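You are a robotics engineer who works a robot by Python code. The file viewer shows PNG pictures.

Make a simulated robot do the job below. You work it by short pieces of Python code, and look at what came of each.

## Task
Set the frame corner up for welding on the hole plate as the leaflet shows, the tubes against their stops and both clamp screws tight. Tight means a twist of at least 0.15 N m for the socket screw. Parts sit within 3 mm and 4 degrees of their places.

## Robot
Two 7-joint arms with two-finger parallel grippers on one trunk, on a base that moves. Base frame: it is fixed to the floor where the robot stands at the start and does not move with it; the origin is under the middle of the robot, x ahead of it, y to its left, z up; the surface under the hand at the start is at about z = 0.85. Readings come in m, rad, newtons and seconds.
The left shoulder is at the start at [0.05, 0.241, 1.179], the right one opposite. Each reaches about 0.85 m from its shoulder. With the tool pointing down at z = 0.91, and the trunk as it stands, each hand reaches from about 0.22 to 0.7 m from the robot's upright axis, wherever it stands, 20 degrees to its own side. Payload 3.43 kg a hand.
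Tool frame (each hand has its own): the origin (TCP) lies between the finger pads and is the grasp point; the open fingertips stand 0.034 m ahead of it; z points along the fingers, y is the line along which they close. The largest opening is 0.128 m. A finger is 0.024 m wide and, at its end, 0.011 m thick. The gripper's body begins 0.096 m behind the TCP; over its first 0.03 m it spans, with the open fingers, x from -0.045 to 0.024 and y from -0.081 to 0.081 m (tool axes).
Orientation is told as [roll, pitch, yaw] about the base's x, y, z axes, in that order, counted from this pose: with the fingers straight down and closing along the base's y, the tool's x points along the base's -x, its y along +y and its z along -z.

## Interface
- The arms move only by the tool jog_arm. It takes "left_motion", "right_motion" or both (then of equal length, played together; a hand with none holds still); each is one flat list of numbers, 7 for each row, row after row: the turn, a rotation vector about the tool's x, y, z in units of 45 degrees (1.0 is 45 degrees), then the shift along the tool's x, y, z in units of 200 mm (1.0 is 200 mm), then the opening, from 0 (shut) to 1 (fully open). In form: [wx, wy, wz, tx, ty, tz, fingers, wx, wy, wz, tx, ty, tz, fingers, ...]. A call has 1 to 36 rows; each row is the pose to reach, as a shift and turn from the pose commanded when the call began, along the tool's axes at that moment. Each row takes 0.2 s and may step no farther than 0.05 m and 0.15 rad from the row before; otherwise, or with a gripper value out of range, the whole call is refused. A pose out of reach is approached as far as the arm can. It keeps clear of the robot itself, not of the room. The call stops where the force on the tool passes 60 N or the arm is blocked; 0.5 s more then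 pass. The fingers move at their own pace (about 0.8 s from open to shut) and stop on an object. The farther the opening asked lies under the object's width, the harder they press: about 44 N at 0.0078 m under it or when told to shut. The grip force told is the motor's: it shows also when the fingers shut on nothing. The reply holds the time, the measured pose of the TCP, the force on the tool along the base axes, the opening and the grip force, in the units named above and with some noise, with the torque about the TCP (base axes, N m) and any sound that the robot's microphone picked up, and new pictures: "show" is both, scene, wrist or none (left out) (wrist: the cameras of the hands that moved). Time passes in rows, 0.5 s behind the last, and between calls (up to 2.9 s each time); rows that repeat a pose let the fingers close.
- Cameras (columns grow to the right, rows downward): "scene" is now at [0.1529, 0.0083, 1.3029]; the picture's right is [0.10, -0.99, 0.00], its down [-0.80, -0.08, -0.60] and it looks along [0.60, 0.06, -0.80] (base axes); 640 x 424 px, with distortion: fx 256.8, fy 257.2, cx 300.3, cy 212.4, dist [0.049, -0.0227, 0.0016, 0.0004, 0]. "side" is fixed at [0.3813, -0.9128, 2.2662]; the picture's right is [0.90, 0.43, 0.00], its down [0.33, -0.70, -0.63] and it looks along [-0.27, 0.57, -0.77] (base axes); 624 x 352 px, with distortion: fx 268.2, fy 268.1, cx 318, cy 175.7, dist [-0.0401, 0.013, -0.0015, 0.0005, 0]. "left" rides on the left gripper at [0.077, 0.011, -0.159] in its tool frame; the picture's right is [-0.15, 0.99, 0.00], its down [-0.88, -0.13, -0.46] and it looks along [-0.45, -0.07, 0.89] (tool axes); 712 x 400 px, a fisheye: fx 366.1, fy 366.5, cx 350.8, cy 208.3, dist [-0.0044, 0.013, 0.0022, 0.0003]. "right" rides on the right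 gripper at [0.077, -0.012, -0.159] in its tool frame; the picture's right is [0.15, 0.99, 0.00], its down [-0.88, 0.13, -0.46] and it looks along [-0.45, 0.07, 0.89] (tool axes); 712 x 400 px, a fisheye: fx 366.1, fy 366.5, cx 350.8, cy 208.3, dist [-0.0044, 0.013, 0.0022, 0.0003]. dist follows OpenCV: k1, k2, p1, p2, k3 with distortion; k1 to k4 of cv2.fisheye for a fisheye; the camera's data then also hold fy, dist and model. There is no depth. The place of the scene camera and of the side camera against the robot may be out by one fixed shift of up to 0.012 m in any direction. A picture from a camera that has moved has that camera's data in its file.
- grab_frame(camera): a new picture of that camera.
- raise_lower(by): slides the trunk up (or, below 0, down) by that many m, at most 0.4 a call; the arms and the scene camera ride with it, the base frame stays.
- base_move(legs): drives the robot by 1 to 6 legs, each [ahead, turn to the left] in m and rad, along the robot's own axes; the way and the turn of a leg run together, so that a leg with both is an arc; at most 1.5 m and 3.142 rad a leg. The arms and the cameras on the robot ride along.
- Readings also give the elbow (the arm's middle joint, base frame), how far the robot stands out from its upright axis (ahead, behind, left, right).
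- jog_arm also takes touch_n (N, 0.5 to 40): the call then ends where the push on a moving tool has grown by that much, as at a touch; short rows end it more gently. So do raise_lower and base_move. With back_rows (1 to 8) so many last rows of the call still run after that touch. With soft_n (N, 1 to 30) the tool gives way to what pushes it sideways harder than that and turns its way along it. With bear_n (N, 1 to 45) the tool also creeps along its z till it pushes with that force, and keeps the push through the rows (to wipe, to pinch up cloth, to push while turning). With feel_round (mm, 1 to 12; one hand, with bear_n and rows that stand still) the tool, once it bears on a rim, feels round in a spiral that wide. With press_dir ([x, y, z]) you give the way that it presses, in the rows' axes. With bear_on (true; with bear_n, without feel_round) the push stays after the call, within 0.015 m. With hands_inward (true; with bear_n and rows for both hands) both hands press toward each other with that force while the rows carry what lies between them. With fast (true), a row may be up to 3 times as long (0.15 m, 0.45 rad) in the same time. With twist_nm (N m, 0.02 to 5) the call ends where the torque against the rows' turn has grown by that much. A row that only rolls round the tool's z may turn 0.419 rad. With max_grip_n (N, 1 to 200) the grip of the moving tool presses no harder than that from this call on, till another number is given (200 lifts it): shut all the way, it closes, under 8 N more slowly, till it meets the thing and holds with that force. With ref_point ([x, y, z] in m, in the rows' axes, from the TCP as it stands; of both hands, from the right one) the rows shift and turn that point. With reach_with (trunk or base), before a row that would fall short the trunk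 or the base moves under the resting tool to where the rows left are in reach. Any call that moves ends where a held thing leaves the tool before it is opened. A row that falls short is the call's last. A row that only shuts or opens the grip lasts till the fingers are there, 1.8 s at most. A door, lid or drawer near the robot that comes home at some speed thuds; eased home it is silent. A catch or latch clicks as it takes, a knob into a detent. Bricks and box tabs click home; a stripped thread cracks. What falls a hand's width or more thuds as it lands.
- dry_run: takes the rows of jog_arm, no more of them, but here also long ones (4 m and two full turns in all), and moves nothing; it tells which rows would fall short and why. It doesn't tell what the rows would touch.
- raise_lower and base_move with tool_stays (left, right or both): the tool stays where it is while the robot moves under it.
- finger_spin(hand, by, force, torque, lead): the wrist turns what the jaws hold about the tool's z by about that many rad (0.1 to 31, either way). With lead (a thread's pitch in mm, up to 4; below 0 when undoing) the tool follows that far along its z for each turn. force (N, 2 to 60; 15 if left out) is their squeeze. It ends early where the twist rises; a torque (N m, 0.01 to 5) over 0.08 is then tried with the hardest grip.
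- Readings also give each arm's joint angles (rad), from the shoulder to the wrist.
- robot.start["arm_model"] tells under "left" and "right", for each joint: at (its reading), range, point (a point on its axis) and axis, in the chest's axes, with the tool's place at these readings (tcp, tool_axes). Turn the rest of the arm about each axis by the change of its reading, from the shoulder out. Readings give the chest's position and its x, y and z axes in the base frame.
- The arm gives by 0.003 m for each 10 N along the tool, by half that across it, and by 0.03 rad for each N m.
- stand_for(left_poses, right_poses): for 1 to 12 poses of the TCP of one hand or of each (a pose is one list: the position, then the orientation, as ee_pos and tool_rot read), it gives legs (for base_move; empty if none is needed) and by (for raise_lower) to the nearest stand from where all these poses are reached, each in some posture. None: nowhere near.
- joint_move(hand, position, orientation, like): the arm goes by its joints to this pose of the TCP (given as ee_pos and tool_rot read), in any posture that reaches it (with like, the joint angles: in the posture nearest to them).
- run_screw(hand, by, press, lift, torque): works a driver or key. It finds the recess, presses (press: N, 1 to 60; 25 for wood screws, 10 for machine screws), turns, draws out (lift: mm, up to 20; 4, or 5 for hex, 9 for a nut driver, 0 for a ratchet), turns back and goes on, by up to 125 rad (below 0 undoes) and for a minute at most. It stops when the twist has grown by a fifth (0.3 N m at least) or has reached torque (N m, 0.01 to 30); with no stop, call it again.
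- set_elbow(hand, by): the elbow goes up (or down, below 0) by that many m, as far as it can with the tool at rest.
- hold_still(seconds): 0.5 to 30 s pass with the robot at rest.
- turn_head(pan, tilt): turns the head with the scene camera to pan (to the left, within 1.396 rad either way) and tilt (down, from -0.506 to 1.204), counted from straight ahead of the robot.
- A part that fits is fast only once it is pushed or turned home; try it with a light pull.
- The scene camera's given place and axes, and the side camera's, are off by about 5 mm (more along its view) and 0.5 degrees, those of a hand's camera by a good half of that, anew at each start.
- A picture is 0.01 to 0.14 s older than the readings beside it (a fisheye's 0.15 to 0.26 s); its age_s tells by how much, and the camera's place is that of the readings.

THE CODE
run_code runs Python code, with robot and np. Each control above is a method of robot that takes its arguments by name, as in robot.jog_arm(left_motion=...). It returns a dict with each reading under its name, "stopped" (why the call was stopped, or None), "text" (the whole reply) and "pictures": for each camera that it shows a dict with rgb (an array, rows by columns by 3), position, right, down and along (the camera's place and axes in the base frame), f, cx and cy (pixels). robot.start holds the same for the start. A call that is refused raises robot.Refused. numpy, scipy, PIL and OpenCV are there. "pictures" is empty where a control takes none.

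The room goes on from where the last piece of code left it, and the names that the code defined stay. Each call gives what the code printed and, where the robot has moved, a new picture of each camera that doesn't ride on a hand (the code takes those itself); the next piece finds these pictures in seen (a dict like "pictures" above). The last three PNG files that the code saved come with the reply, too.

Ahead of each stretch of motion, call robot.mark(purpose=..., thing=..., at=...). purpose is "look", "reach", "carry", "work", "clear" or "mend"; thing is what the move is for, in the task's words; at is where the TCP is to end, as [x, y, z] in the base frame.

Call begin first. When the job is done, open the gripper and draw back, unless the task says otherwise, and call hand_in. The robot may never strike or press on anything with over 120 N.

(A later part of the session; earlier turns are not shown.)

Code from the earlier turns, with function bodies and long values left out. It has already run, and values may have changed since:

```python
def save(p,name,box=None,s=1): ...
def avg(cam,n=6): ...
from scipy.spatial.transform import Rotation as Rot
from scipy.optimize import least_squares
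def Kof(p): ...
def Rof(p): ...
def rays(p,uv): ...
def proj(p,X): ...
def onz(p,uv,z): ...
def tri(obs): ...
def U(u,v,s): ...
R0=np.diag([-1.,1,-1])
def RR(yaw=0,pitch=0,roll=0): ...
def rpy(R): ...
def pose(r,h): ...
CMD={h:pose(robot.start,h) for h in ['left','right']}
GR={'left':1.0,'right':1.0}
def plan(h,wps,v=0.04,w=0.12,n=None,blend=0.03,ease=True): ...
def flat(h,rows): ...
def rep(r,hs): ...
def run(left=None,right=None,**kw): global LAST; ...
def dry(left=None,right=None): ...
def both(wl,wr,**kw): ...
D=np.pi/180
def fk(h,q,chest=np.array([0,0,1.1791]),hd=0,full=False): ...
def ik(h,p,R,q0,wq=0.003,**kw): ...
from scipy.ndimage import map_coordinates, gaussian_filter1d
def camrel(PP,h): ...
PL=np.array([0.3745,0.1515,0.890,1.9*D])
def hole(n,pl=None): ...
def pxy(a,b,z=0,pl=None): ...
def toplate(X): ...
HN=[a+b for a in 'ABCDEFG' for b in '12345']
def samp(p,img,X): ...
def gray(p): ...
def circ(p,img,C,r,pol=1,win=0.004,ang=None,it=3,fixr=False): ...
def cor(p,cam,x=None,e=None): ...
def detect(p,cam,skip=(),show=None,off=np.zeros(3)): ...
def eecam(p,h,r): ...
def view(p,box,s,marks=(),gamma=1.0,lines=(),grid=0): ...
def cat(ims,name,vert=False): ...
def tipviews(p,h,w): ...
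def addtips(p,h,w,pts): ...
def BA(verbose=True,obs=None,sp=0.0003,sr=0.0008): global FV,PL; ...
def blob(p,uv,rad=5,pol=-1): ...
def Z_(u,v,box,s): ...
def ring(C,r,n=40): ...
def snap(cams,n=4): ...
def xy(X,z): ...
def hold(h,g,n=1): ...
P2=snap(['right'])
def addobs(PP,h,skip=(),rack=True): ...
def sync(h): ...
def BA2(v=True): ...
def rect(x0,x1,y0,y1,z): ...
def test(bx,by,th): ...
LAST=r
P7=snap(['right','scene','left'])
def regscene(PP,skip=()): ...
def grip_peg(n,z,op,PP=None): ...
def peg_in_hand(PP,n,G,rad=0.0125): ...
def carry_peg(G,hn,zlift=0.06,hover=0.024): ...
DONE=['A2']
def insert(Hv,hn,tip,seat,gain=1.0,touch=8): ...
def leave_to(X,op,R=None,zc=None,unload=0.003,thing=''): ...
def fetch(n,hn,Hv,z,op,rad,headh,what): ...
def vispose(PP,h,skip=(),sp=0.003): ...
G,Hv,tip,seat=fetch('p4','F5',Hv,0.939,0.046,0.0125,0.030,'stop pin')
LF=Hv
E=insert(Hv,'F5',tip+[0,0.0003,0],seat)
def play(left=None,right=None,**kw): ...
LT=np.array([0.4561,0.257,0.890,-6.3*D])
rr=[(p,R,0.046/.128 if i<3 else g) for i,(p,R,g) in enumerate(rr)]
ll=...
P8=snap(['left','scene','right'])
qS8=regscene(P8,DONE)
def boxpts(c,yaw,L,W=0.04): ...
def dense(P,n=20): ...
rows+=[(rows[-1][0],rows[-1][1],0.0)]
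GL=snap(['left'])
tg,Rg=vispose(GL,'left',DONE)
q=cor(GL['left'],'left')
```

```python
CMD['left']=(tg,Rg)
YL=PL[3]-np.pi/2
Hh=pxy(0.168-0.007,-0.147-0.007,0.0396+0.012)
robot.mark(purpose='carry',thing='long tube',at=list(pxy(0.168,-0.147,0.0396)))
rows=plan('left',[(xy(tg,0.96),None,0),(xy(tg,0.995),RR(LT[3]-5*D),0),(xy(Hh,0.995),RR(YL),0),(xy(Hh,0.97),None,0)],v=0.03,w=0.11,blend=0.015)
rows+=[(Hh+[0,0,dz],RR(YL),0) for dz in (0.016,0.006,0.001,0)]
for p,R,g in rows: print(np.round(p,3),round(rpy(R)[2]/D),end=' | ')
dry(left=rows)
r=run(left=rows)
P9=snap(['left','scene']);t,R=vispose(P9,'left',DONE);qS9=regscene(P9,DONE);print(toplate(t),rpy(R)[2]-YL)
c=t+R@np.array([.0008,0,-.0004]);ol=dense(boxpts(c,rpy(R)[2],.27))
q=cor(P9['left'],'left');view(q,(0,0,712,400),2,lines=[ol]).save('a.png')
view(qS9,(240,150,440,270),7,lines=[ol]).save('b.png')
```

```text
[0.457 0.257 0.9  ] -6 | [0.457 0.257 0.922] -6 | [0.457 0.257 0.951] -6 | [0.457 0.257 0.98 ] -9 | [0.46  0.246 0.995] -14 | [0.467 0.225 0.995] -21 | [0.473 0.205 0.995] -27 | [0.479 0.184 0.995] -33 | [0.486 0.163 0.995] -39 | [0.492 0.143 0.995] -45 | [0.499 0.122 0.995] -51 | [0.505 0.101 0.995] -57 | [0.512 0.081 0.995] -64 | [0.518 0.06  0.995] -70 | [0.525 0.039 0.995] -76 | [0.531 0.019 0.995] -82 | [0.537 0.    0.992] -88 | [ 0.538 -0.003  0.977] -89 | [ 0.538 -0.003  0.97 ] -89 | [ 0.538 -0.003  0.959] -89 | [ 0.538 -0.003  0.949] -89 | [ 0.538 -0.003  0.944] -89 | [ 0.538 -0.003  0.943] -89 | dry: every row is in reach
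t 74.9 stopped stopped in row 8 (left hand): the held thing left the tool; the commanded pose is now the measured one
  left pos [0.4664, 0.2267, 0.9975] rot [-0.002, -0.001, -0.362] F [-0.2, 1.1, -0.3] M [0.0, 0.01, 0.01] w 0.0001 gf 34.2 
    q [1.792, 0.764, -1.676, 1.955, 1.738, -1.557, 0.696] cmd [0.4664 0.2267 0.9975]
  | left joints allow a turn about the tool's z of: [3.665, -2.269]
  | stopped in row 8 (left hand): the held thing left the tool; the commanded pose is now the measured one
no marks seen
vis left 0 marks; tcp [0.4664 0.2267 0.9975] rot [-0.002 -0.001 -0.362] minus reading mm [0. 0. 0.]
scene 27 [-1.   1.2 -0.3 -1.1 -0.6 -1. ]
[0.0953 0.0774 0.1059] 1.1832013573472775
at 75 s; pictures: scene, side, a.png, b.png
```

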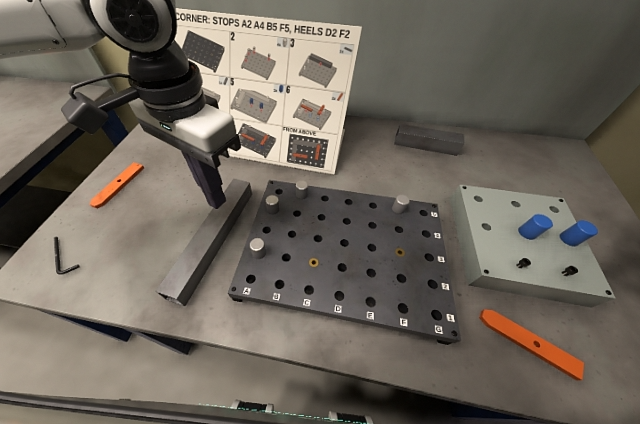

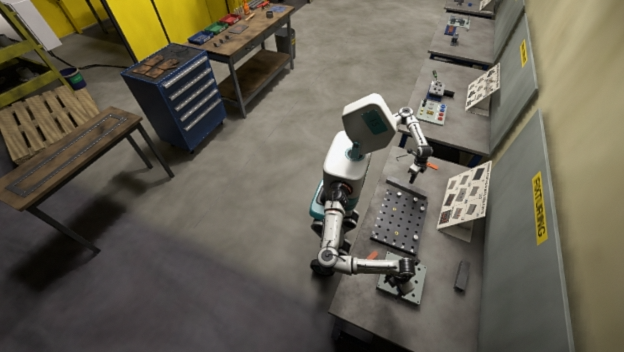

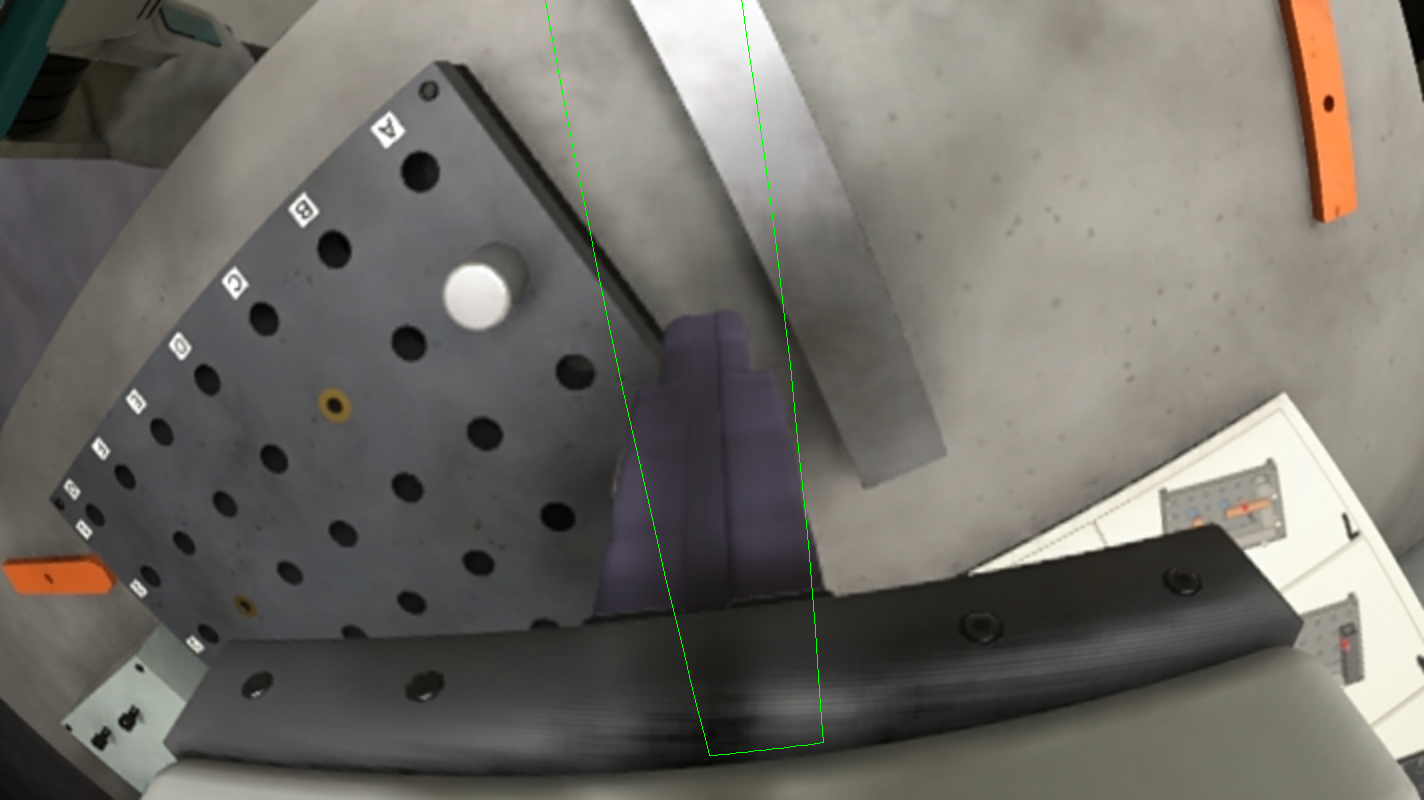

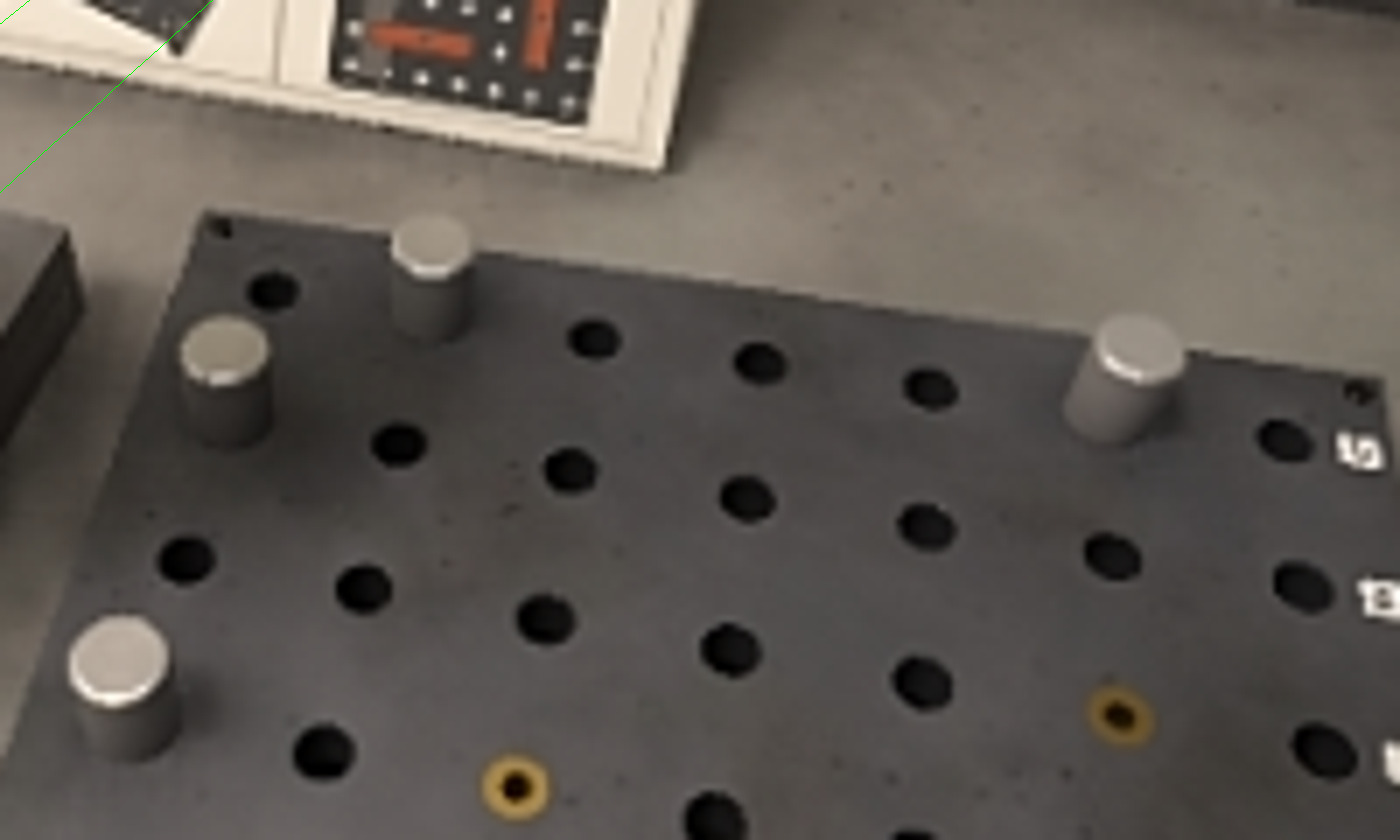

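```python
print(LAST['text'])
q=cor(P9['left'],'left')
view(q,(0,0,712,400),2,lines=[dense(boxpts(LT,LT[3],.27))]+[ring(hole(n),.008) for n in HN]).save('a.png')
view(qS9,(140,160,280,320),7,lines=[dense(boxpts(LT,LT[3],.27))]).save('b.png')
view(qS9,(150,280,200,315),24,gamma=.6).save('c.png')
```

```text
time_s: 74.9
left_ee_pos: [0.4664, 0.2267, 0.9975]
left_tool_rot: [-0.002, -0.001, -0.362]
left_force: [-0.2, 1.1, -0.3]
left_moment: [0.0, 0.01, 0.01]
left_width: 0.0001
left_grasp_force: 34.2
left_joint angles: [1.792, 0.764, -1.676, 1.955, 1.738, -1.557, 0.696]
left_elbow: [0.3027, 0.4777, 1.2323]
right_ee_pos: [0.5272, -0.4481, 1.0212]
right_tool_rot: [0.003, 0.003, -2.199]
right_force: [0.4, 0.0, 1.1]
right_moment: [-0.01, -0.03, -0.02]
right_width: 0.0695
right_grasp_force: 0.1
right_joint angles: [1.984, 1.461, -1.794, 1.667, 1.632, -1.749, 2.527]
right_elbow: [0.2426, -0.5236, 1.2005]
left joints allow a turn about the tool's z of: [3.665, -2.269]
trunk travel left (down, up): [-0.355, 0.046]
robot x, y, heading: [0.07, 0.0042, 0.12]
stands out: [0.466, 0.28, 0.504, 0.599]
chest position: [0.0748, 0.0051, 1.1832]
chest axes: [[0.9926, 0.1214, 0.0004], [-0.1214, 0.9926, -0.001], [-0.0005, 0.001, 1.0]]
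head pan, tilt: [0.099, 0.929]
stopped in row 8 (left hand): the held thing left the tool; the commanded pose is now the measured one
at 75 s; pictures: a.png, b.png, c.png
```

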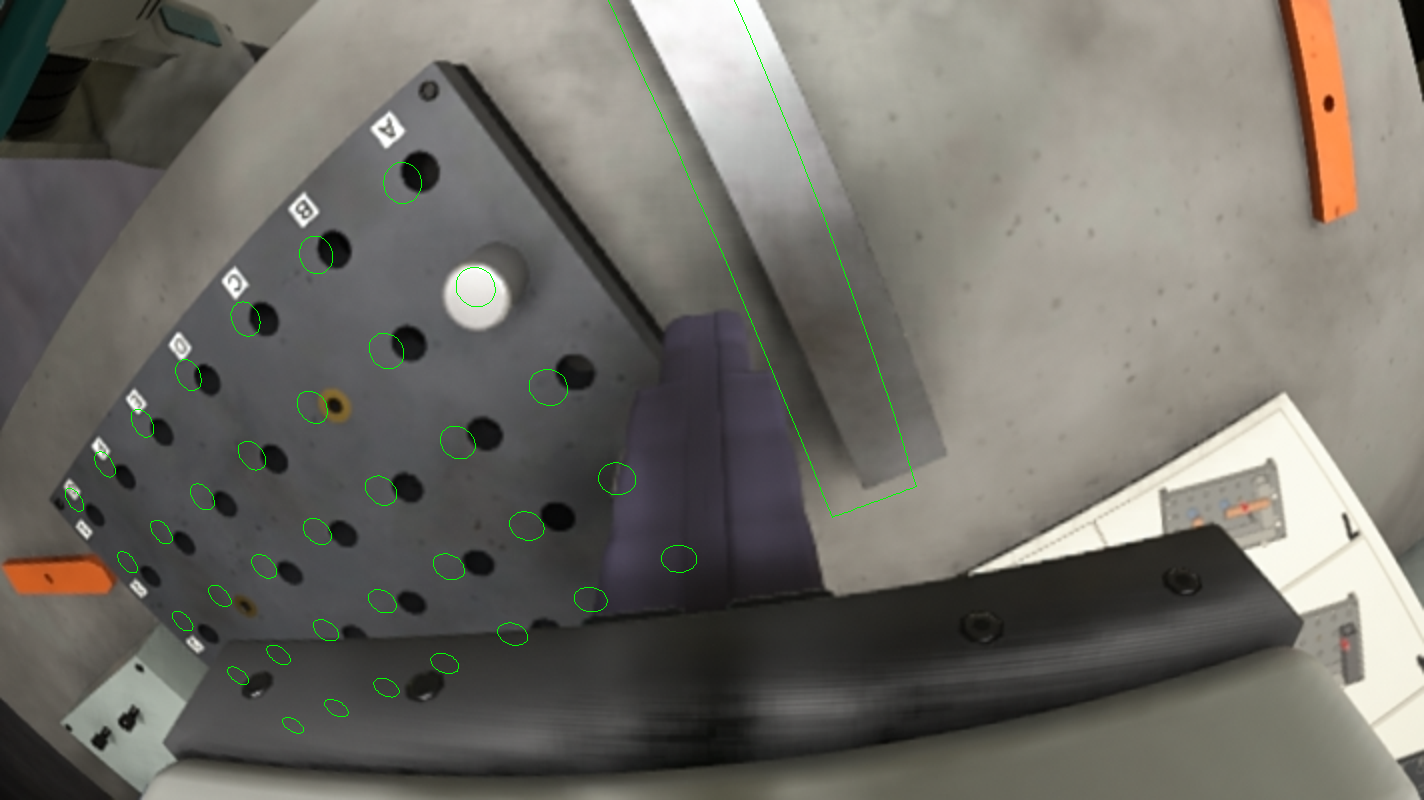

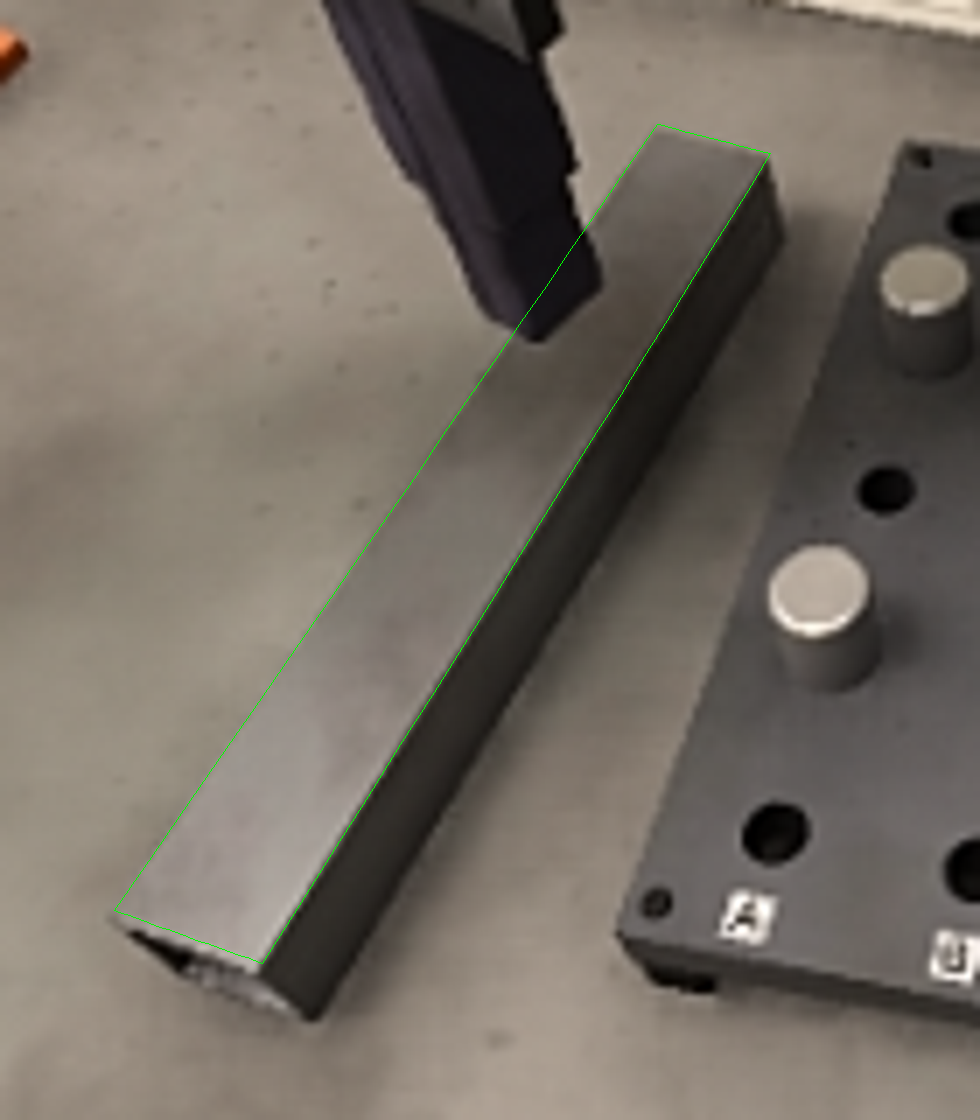

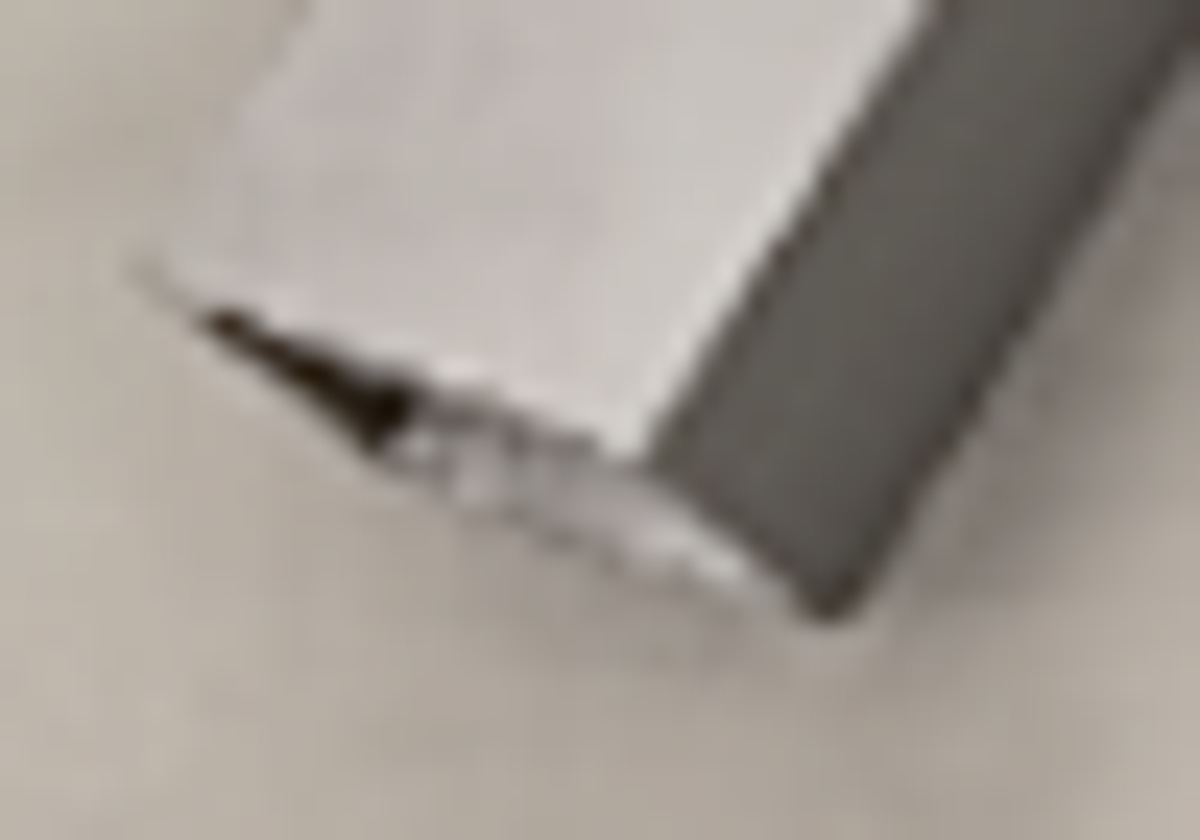

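```python
P10=snap(['left','scene']);t10,R10=vispose(P10,'left',DONE);qS10=regscene(P10,DONE)
def edgefit(views,shape,x0,free,win=0.004,its=3,skip=None,verbose=True):
    """shape(x)-> (points Nx3, normals Nx3). views: list of (corrected picture, mask fn or None, img or None)"""
    x=np.array(x0,float);free=list(free)
    for it in range(its):
        Pn,Nn=shape(x);meas=[]
        for q,mask,img in views:
            img=gray(q) if img is None else img
            t=np.linspace(-win,win,41);v,ok=samp(q,img,Pn[:,None,:]+Nn[:,None,:]*t[None,:,None])
            g=abs(gaussian_filter1d(v,2,axis=1,order=1,mode='nearest'));gm=g.max(1);i=g.argmax(1)
            w=np.clip(g-.6*gm[:,None],0,None)*(abs(np.arange(41)[None]-i[:,None])<8);te=(w*t).sum(1)/(w.sum(1)+1e-9)
            good=ok.all(1)&(gm>0.35*win/0.004)&(i>1)&(i<39)
            if mask is not None: good&=mask(Pn,proj(q,Pn))
            uv=proj(q,Pn+Nn*te[:,None]);d=rays(q,uv)
            meas.append((q['position'],d,good))
        def f(y):
            xx=x.copy();xx[free]=y;Pp,Np=shape(xx);o=[]
            for c,d,good in meas:
                Xe=c+d*((Pp[:,2]-c[2])/d[:,2])[:,None];o.append((((Xe-Pp)*Np).sum(1)*1e3)[good])
            return np.concatenate(o+[(y-np.array(x0)[free])*20])
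        s=least_squares(f,x[free],loss='cauchy',f_scale=0.3,x_scale=1e-3);x[free]=s.x;win=max(win*.7,0.002)
    if verbose: print('fit',x,'yaw deg %.2f'%(x[3]/D),'n',[int(m[2].sum()) for m in meas],'med res mm %.2f'%np.median(abs(s.fun)))
    return x
def polyshape(V,step=0.004):
    V=np.array(V,float);Pl=[];Nl=[]
    for a,b in zip(V,np.roll(V,-1,0)):
        L=np.linalg.norm(b-a);n=max(int(L/step),2);tt=(np.arange(n)+.5)/n
        for k in tt:
            if min(k,1-k)*L>0.0015: Pl.append(a+(b-a)*k);Nl.append(np.array([(b-a)[1],-(b-a)[0]])/L)
    Pl=np.array(Pl);Nl=np.array(Nl)
    def sh(x):
        Rz=Rot.from_euler('z',x[3]).as_matrix()
        return np.c_[Pl,0*Pl[:,0]]@Rz.T+x[:3],np.c_[Nl,0*Pl[:,0]]@Rz.T
    sh.outline=lambda x:dense(np.c_[np.r_[V,V[:1]],np.zeros(len(V)+1)]@Rot.from_euler('z',x[3]).as_matrix().T+x[:3],12)
    return sh
SH_L=polyshape([(-.135,-.02),(.135,-.02),(.135,.02),(-.135,.02)]);SH_S=polyshape([(-.08,-.02),(.08,-.02),(.08,.02),(-.08,.02)])
q=cor(P10['left'],'left')
LT2=edgefit([(q,None,None),(qS10,None,None)],SH_L,LT,[0,1,3])
view(q,(0,0,712,400),2,lines=[SH_L.outline(LT2)]).save('a.png')
view(qS10,(140,160,280,320),7,lines=[SH_L.outline(LT2)]).save('b.png')
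```

```text
no marks seen
vis left 0 marks; tcp [0.4664 0.2267 0.9975] rot [-0.002 -0.001 -0.362] minus reading mm [0. 0. 0.]
scene 27 [-1.   1.2 -0.3 -1.1 -0.5 -1. ]
fit [ 0.4541  0.2576  0.89   -0.1106] yaw deg -6.34 n [76, 145] med res mm 0.45
at 75 s; pictures: a.png, b.png
```

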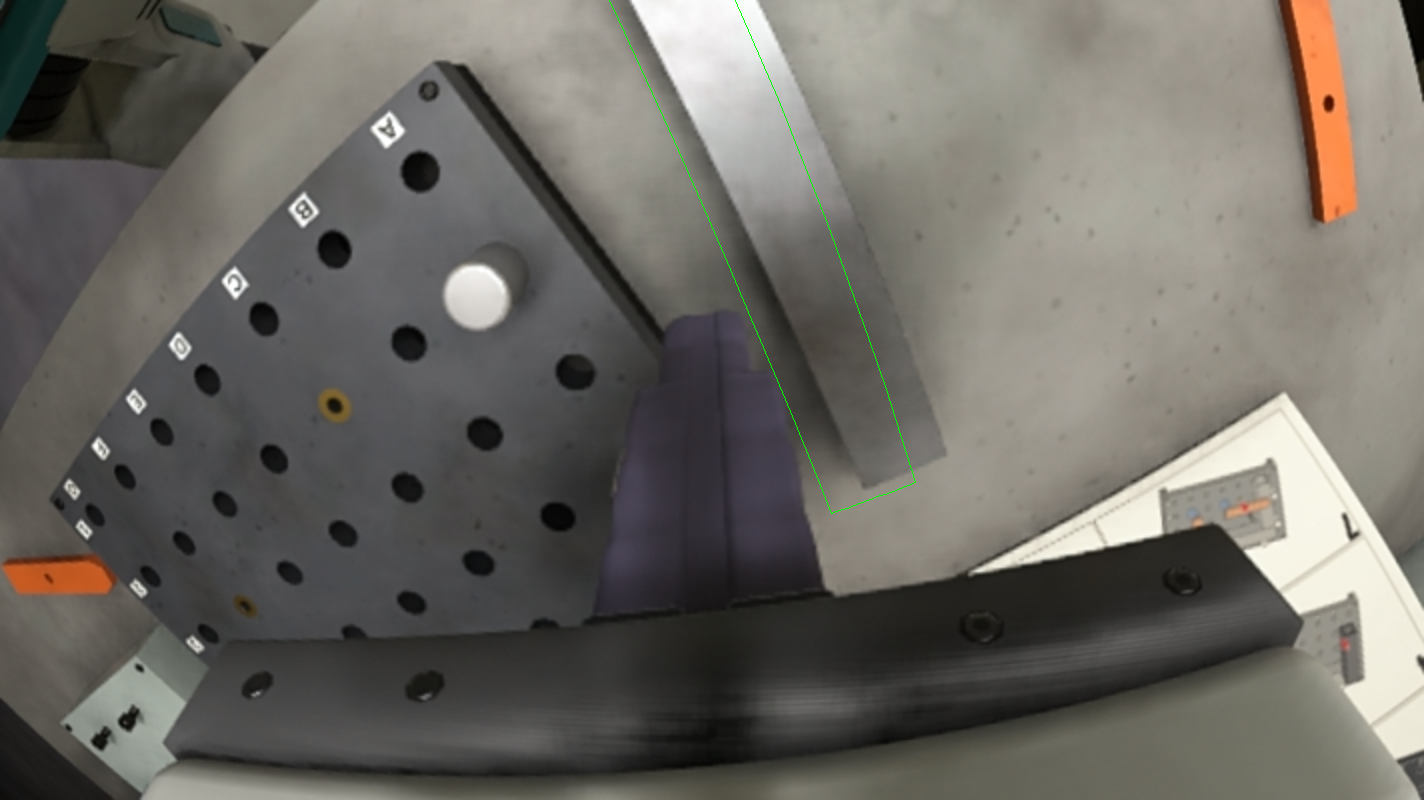

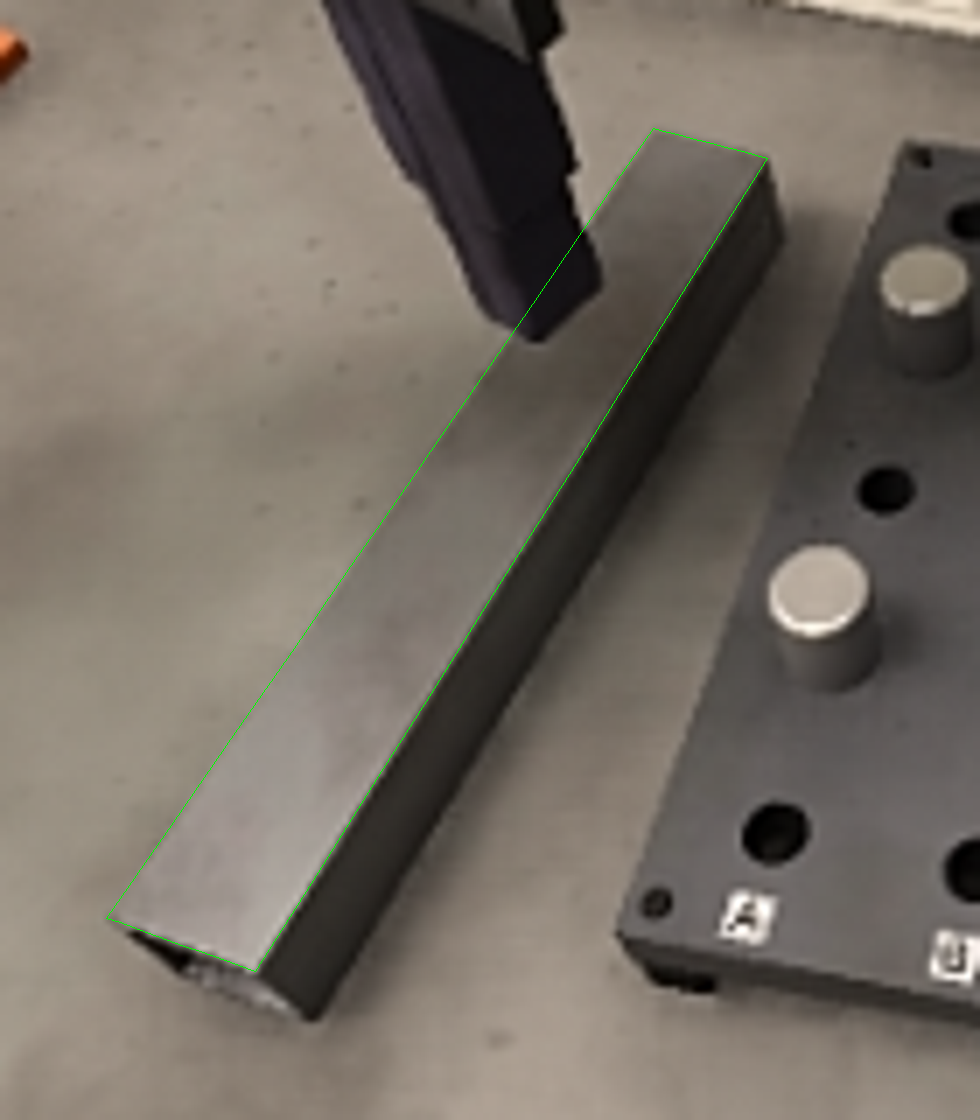

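```python
LT=np.array([0.4544,0.2573,0.890,-6.3*D])
sync('left')
robot.mark(purpose='mend',thing='long tube',at=list(xy(LT,0.89)))
rows=plan('left',[(xy(LT,0.97),RR(LT[3]),0.07),(xy(LT,0.8905),None,0.07)],v=0.022,w=0.1,blend=0.015)
rows=[(p,R,0.07/.128) for p,R,g in rows];rows+=[(rows[-1][0],rows[-1][1],0.0)]
r=run(left=rows)
GL=snap(['left']);tg,Rg=vispose(GL,'left',DONE)
print('tube centre in tool',Rg.T@(LT[:3]-tg)*1e3)
if not r['stopped'] and abs(r['left_width']-0.04)<0.002:
    p,R=CMD['left']
    r=run(left=[(p+[0,0,z],R,0) for z in (.002,.005,.009,.012,.014,.014,.014)])
    P11=snap(['left','scene']);t,R=vispose(P11,'left',DONE);qS11=regscene(P11,DONE)
    ol=SH_L.outline(LT+[0,0,t[2]-tg[2],0])
    view(cor(P11['left'],'left'),(0,0,712,400),2,lines=[ol]).save('a.png');view(qS11,(140,160,280,320),7,lines=[ol]).save('b.png')
```

```text
t 78.2 stopped None
  left pos [0.4532, 0.2559, 0.8897] rot [0.005, 0.004, -0.108] F [-0.3, 0.7, -0.5] M [0.06, -0.03, -0.01] w 0.0397 gf 43.9 
    q [1.621, 0.853, -1.82, 2.004, 1.511, -1.372, 0.922] cmd [0.4544 0.2573 0.8905]
  | left joints allow a turn about the tool's z of: [3.84, -2.094]
vis left 10 marks; tcp [0.4527 0.2556 0.8909] rot [ 0.0058  0.0036 -0.1099] minus reading mm [-0.5 -0.3  1.2]
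tube centre in tool [-1.502   1.9007  0.9429]
t 79.7 stopped None
  left pos [0.4537, 0.2569, 0.9033] rot [0.005, 0.004, -0.108] F [0.0, 0.1, -8.7] M [-0.01, 0.02, 0.01] w 0.0397 gf 43.8 
    q [1.642, 0.857, -1.799, 2.011, 1.538, -1.398, 0.918] cmd [0.4544 0.2573 0.9045]
  | left joints allow a turn about the tool's z of: [3.84, -2.094]
vis left 12 marks; tcp [0.4535 0.2555 0.9042] rot [ 0.0061  0.0032 -0.1097] minus reading mm [-0.2 -1.4  0.9]
scene 27 [-0.9  0.8 -0.4 -0.9 -0.6 -1. ]
at 80 s; pictures: scene, side, a.png, b.png
```

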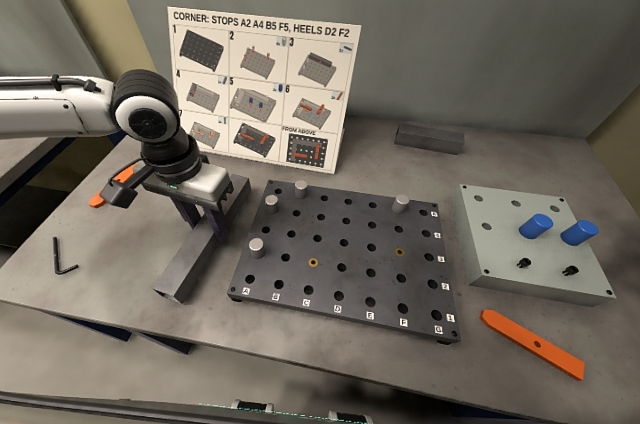

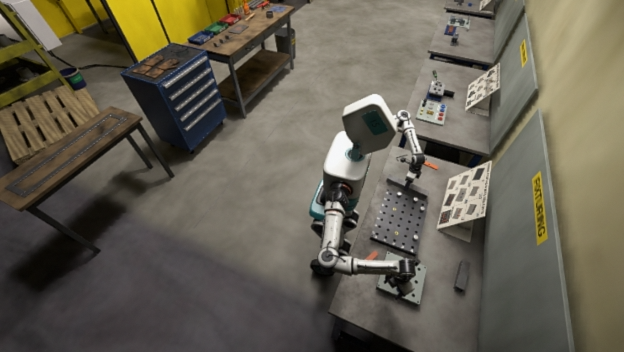

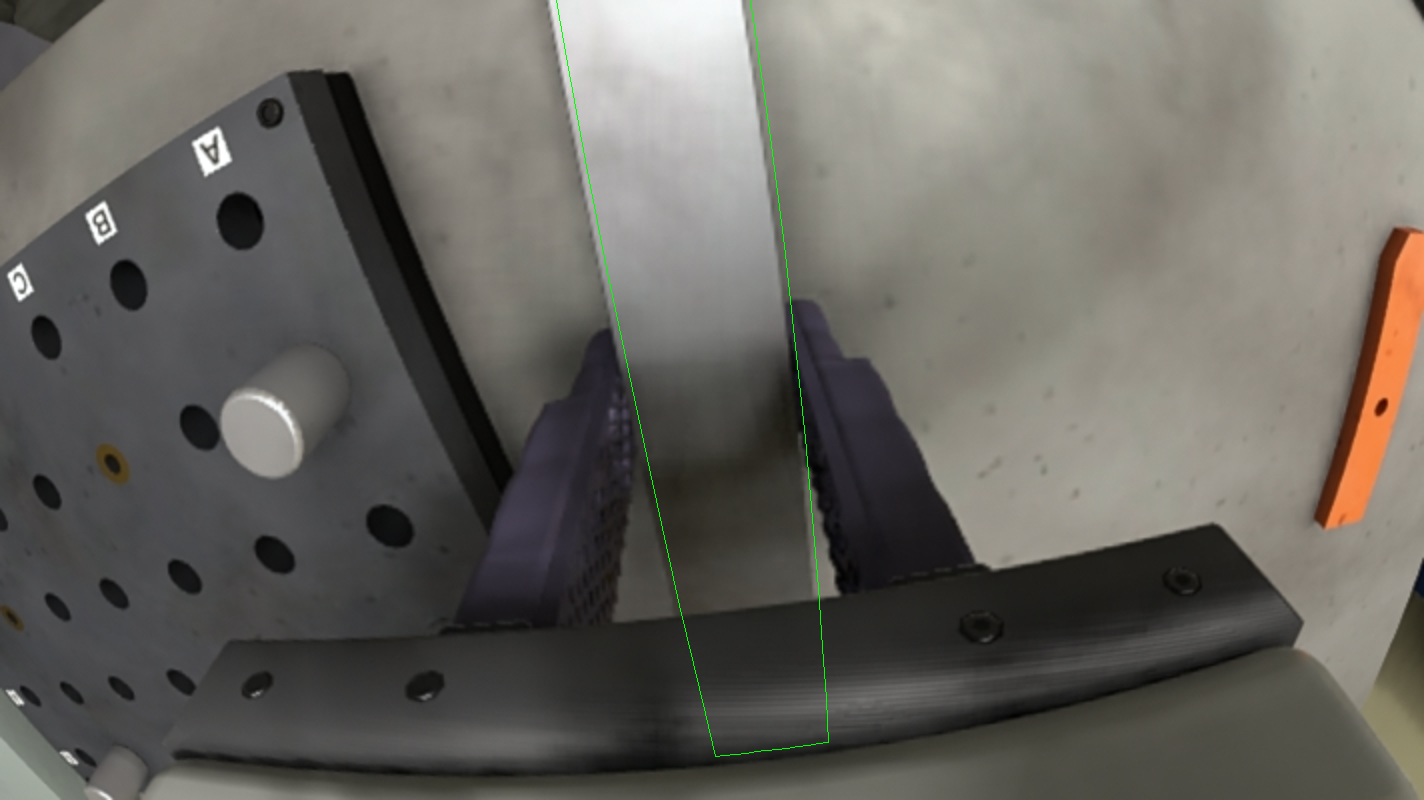

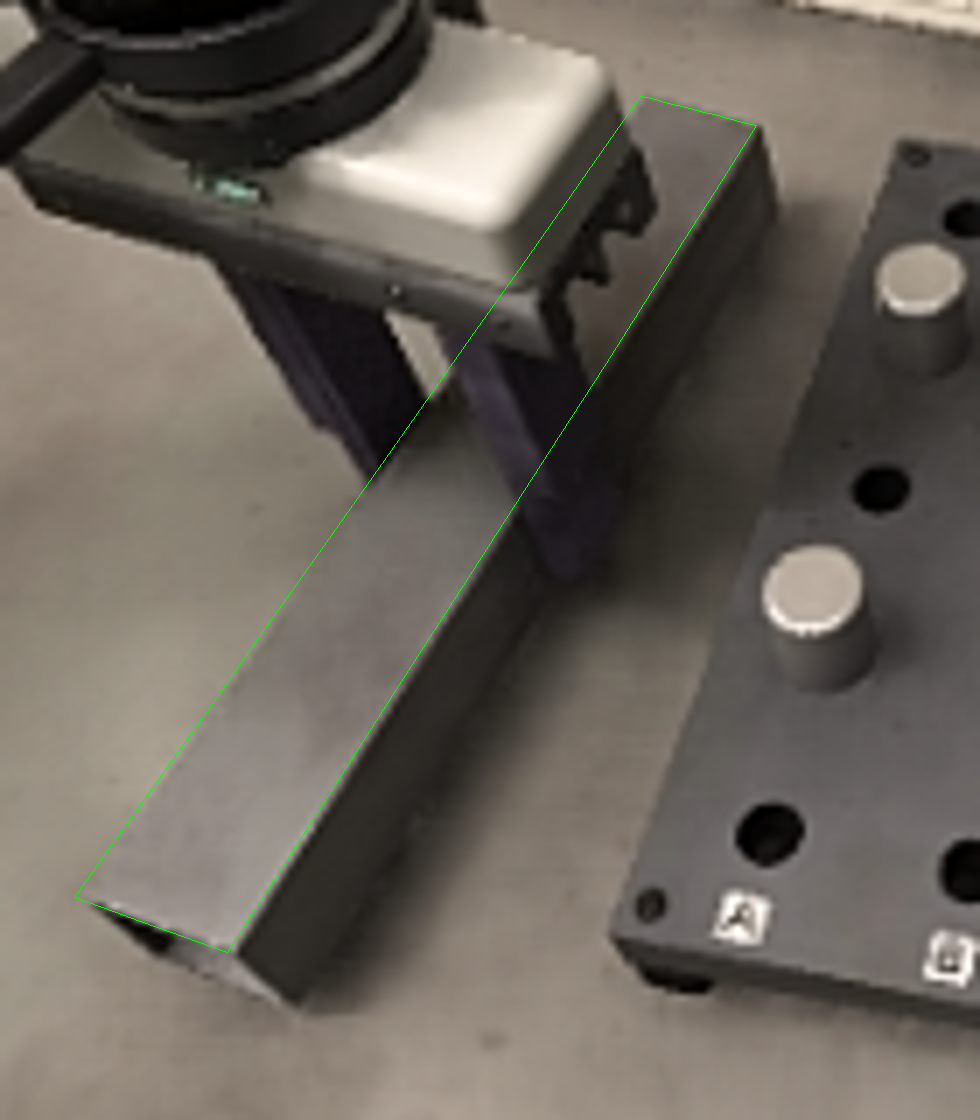

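```python
def smooth(h,wps,n,blend=0.015,v=0.03,w=0.11):
    """rows with a gentle start and end (cosine pace)"""
    fine=plan(h,wps,v=v,w=w,n=400,blend=blend,ease=False)
    k=np.arange(1,n+1)/n;a=0.3
    vel=np.minimum(1,np.minimum((k-.5/n)/a,(1-k+.5/n)/a));vel=0.5-0.5*np.cos(np.pi*vel)*0.9
    s=np.cumsum(vel)/vel.sum()
    return [fine[max(0,int(round(x*400))-1)] for x in s]
def tube_in_hand(PP,h,sh,x0,ztool):
    q=cor(PP[h],h);t,R=PP['vis_'+h]
    ql=dict(q);ql['position']=R0@R.T@(q['position']-t);M=R0@R.T@Rof(q);ql['right'],ql['down'],ql['along']=M.T
    return edgefit([(ql,lambda P,uv:(uv[:,1]<150)&(abs(abs(P[:,1])-.02)<.003),None)],sh,[x0,0,ztool,0],[1,2,3],win=0.003)
tube_in_hand(GL,'left',SH_L,0,0);tube_in_hand(P11,'left',SH_L,0,0)
robot.mark(purpose='carry',thing='long tube',at=list(pxy(0.168,-0.147,0.040)))
p,R=CMD['left']
r=run(left=smooth('left',[(xy(p,0.98),None,0)],9))
P12=snap(['left']);t,R=vispose(P12,'left',DONE);tube_in_hand(P12,'left',SH_L,0,0)
view(cor(P12['left'],'left'),(0,0,712,400),2).save('a.png')
```

```text
fit [ 0.      0.0001 -0.0028  0.0002] yaw deg 0.01 n [34] med res mm 0.06
fit [ 0.      0.0001 -0.0029  0.0006] yaw deg 0.04 n [34] med res mm 0.07
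t 81.8 stopped None
  left pos [0.4546, 0.256, 0.9799] rot [0.005, 0.004, -0.108] F [-0.3, -0.1, -8.6] M [0.02, 0.0, 0.01] w 0.0397 gf 44.2 
    q [1.759, 0.869, -1.698, 2.014, 1.686, -1.539, 0.902] cmd [0.4544 0.2573 0.98  ]
  | left joints allow a turn about the tool's z of: [3.84, -2.094]
vis left 19 marks; tcp [0.4541 0.256  0.9785] rot [ 0.0056  0.0049 -0.1106] minus reading mm [-0.5 -0.  -1.4]
fit [ 0.     -0.0001 -0.0033 -0.0003] yaw deg -0.02 n [34] med res mm 0.08
at 82 s; pictures: scene, side, a.png
```

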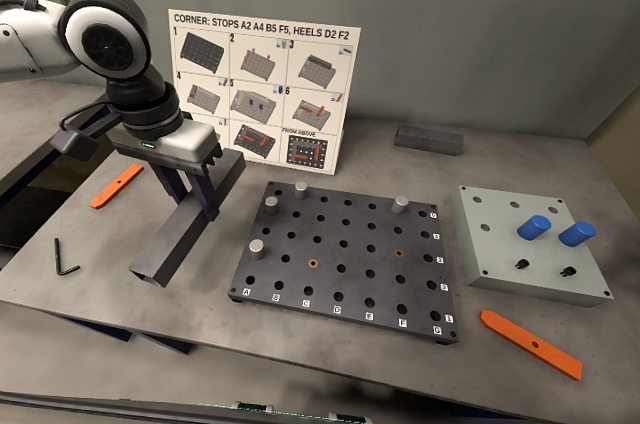

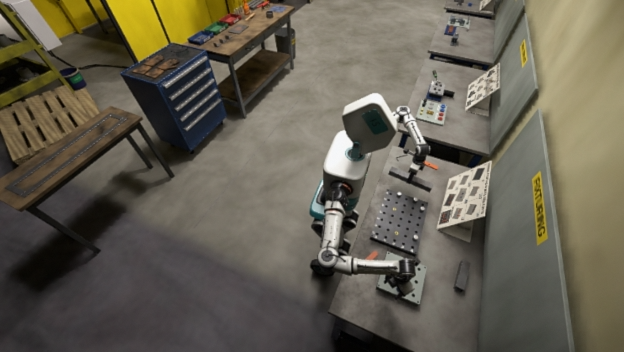

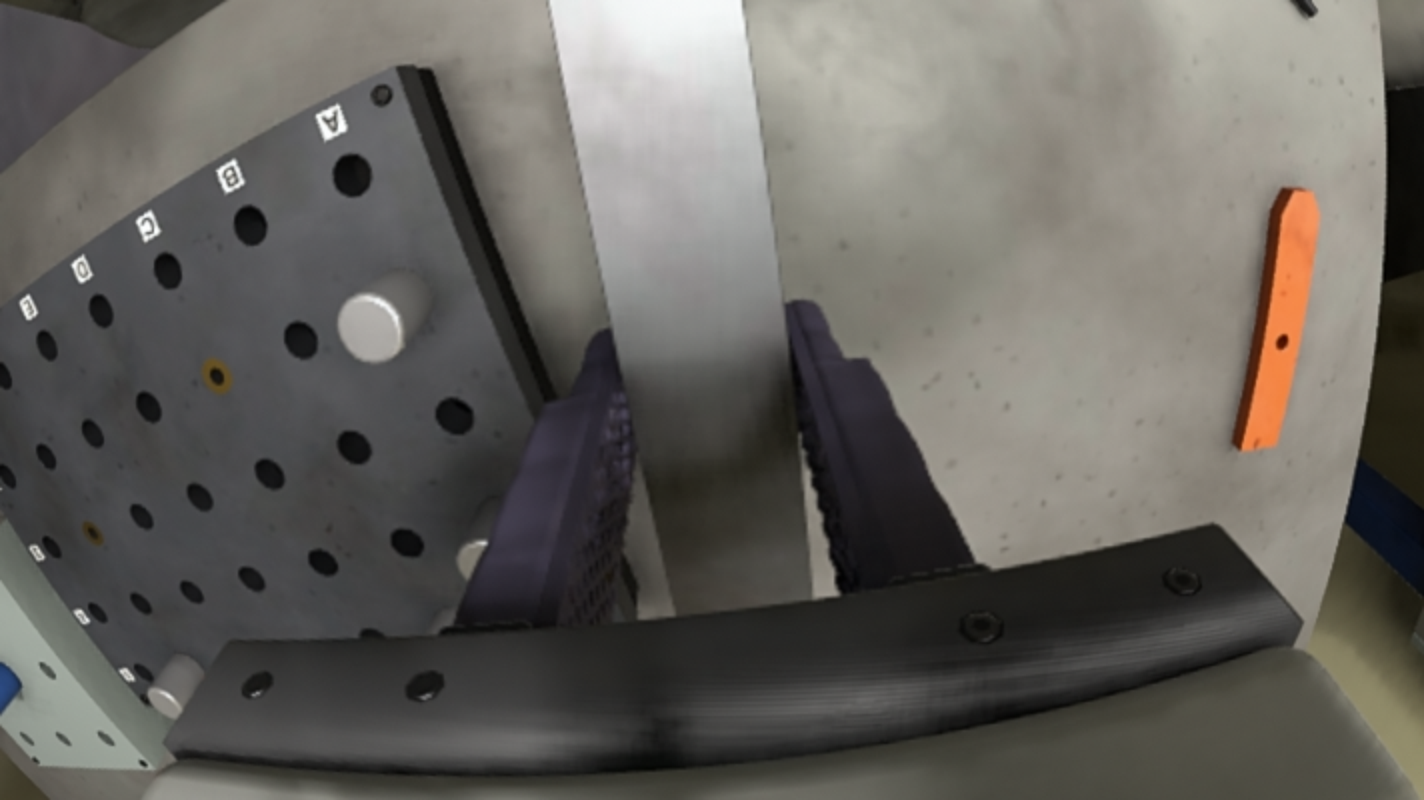

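```python
Hh=pxy(0.168-0.007,-0.1455-0.007,0.041+0.010)
rows=smooth('left',[(CMD['left'][0]*.7+.3*xy(Hh,0.997),RR(LT[3]*.7+.3*YL),0),(xy(Hh,0.985),RR(YL),0)],20,blend=0.03)
k=CMD['left'];CMD['left']=rows[-1][:2];rows+=smooth('left',[(Hh,None,0)],6);CMD['left']=k;rows+=[rows[-1]]
dry(left=rows)
r=run(left=rows)
P9=snap(['left','scene']);t,R=vispose(P9,'left',DONE);qS9=regscene(P9,DONE);print(toplate(t),rpy(R)[2]-YL)
c=t+R@np.array([-.0015,0,.001]);LTh=np.r_[c,rpy(R)[2]];ol=SH_L.outline(LTh)
tube_in_hand(P9,'left',SH_L,0,0)
q=cor(P9['left'],'left');view(q,(0,0,712,400),2,lines=[ol]).save('a.png')
view(qS9,(240,150,440,270),7,lines=[ol]).save('b.png')
```

```text
dry: every row is in reach
t 87.5 stopped None
  left pos [0.537, -0.0042, 0.9412] rot [0.003, 0.004, -1.546] F [-0.6, -0.1, -9.7] M [-0.04, 0.0, 0.0] w 0.0401 gf 44.0 
    q [1.625, -0.009, -1.66, 1.309, 1.642, -1.501, -0.354] cmd [ 0.538  -0.0015  0.9426]
  | left joints allow a turn about the tool's z of: [2.618, -3.316]
vis left 11 marks; tcp [ 0.5369 -0.0049  0.9413] rot [ 0.0037  0.0035 -1.5434] minus reading mm [-0.1 -0.7  0.1]
scene 18 [-0.6  0.6 -0.2 -0.7 -0.1 -0.7]
[ 0.1598 -0.1559  0.0496] 0.0018281754809017503
fit [ 0.      0.0001 -0.0016 -0.0008] yaw deg -0.04 n [34] med res mm 0.05
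at 88 s; pictures: scene, side, a.png, b.png
```

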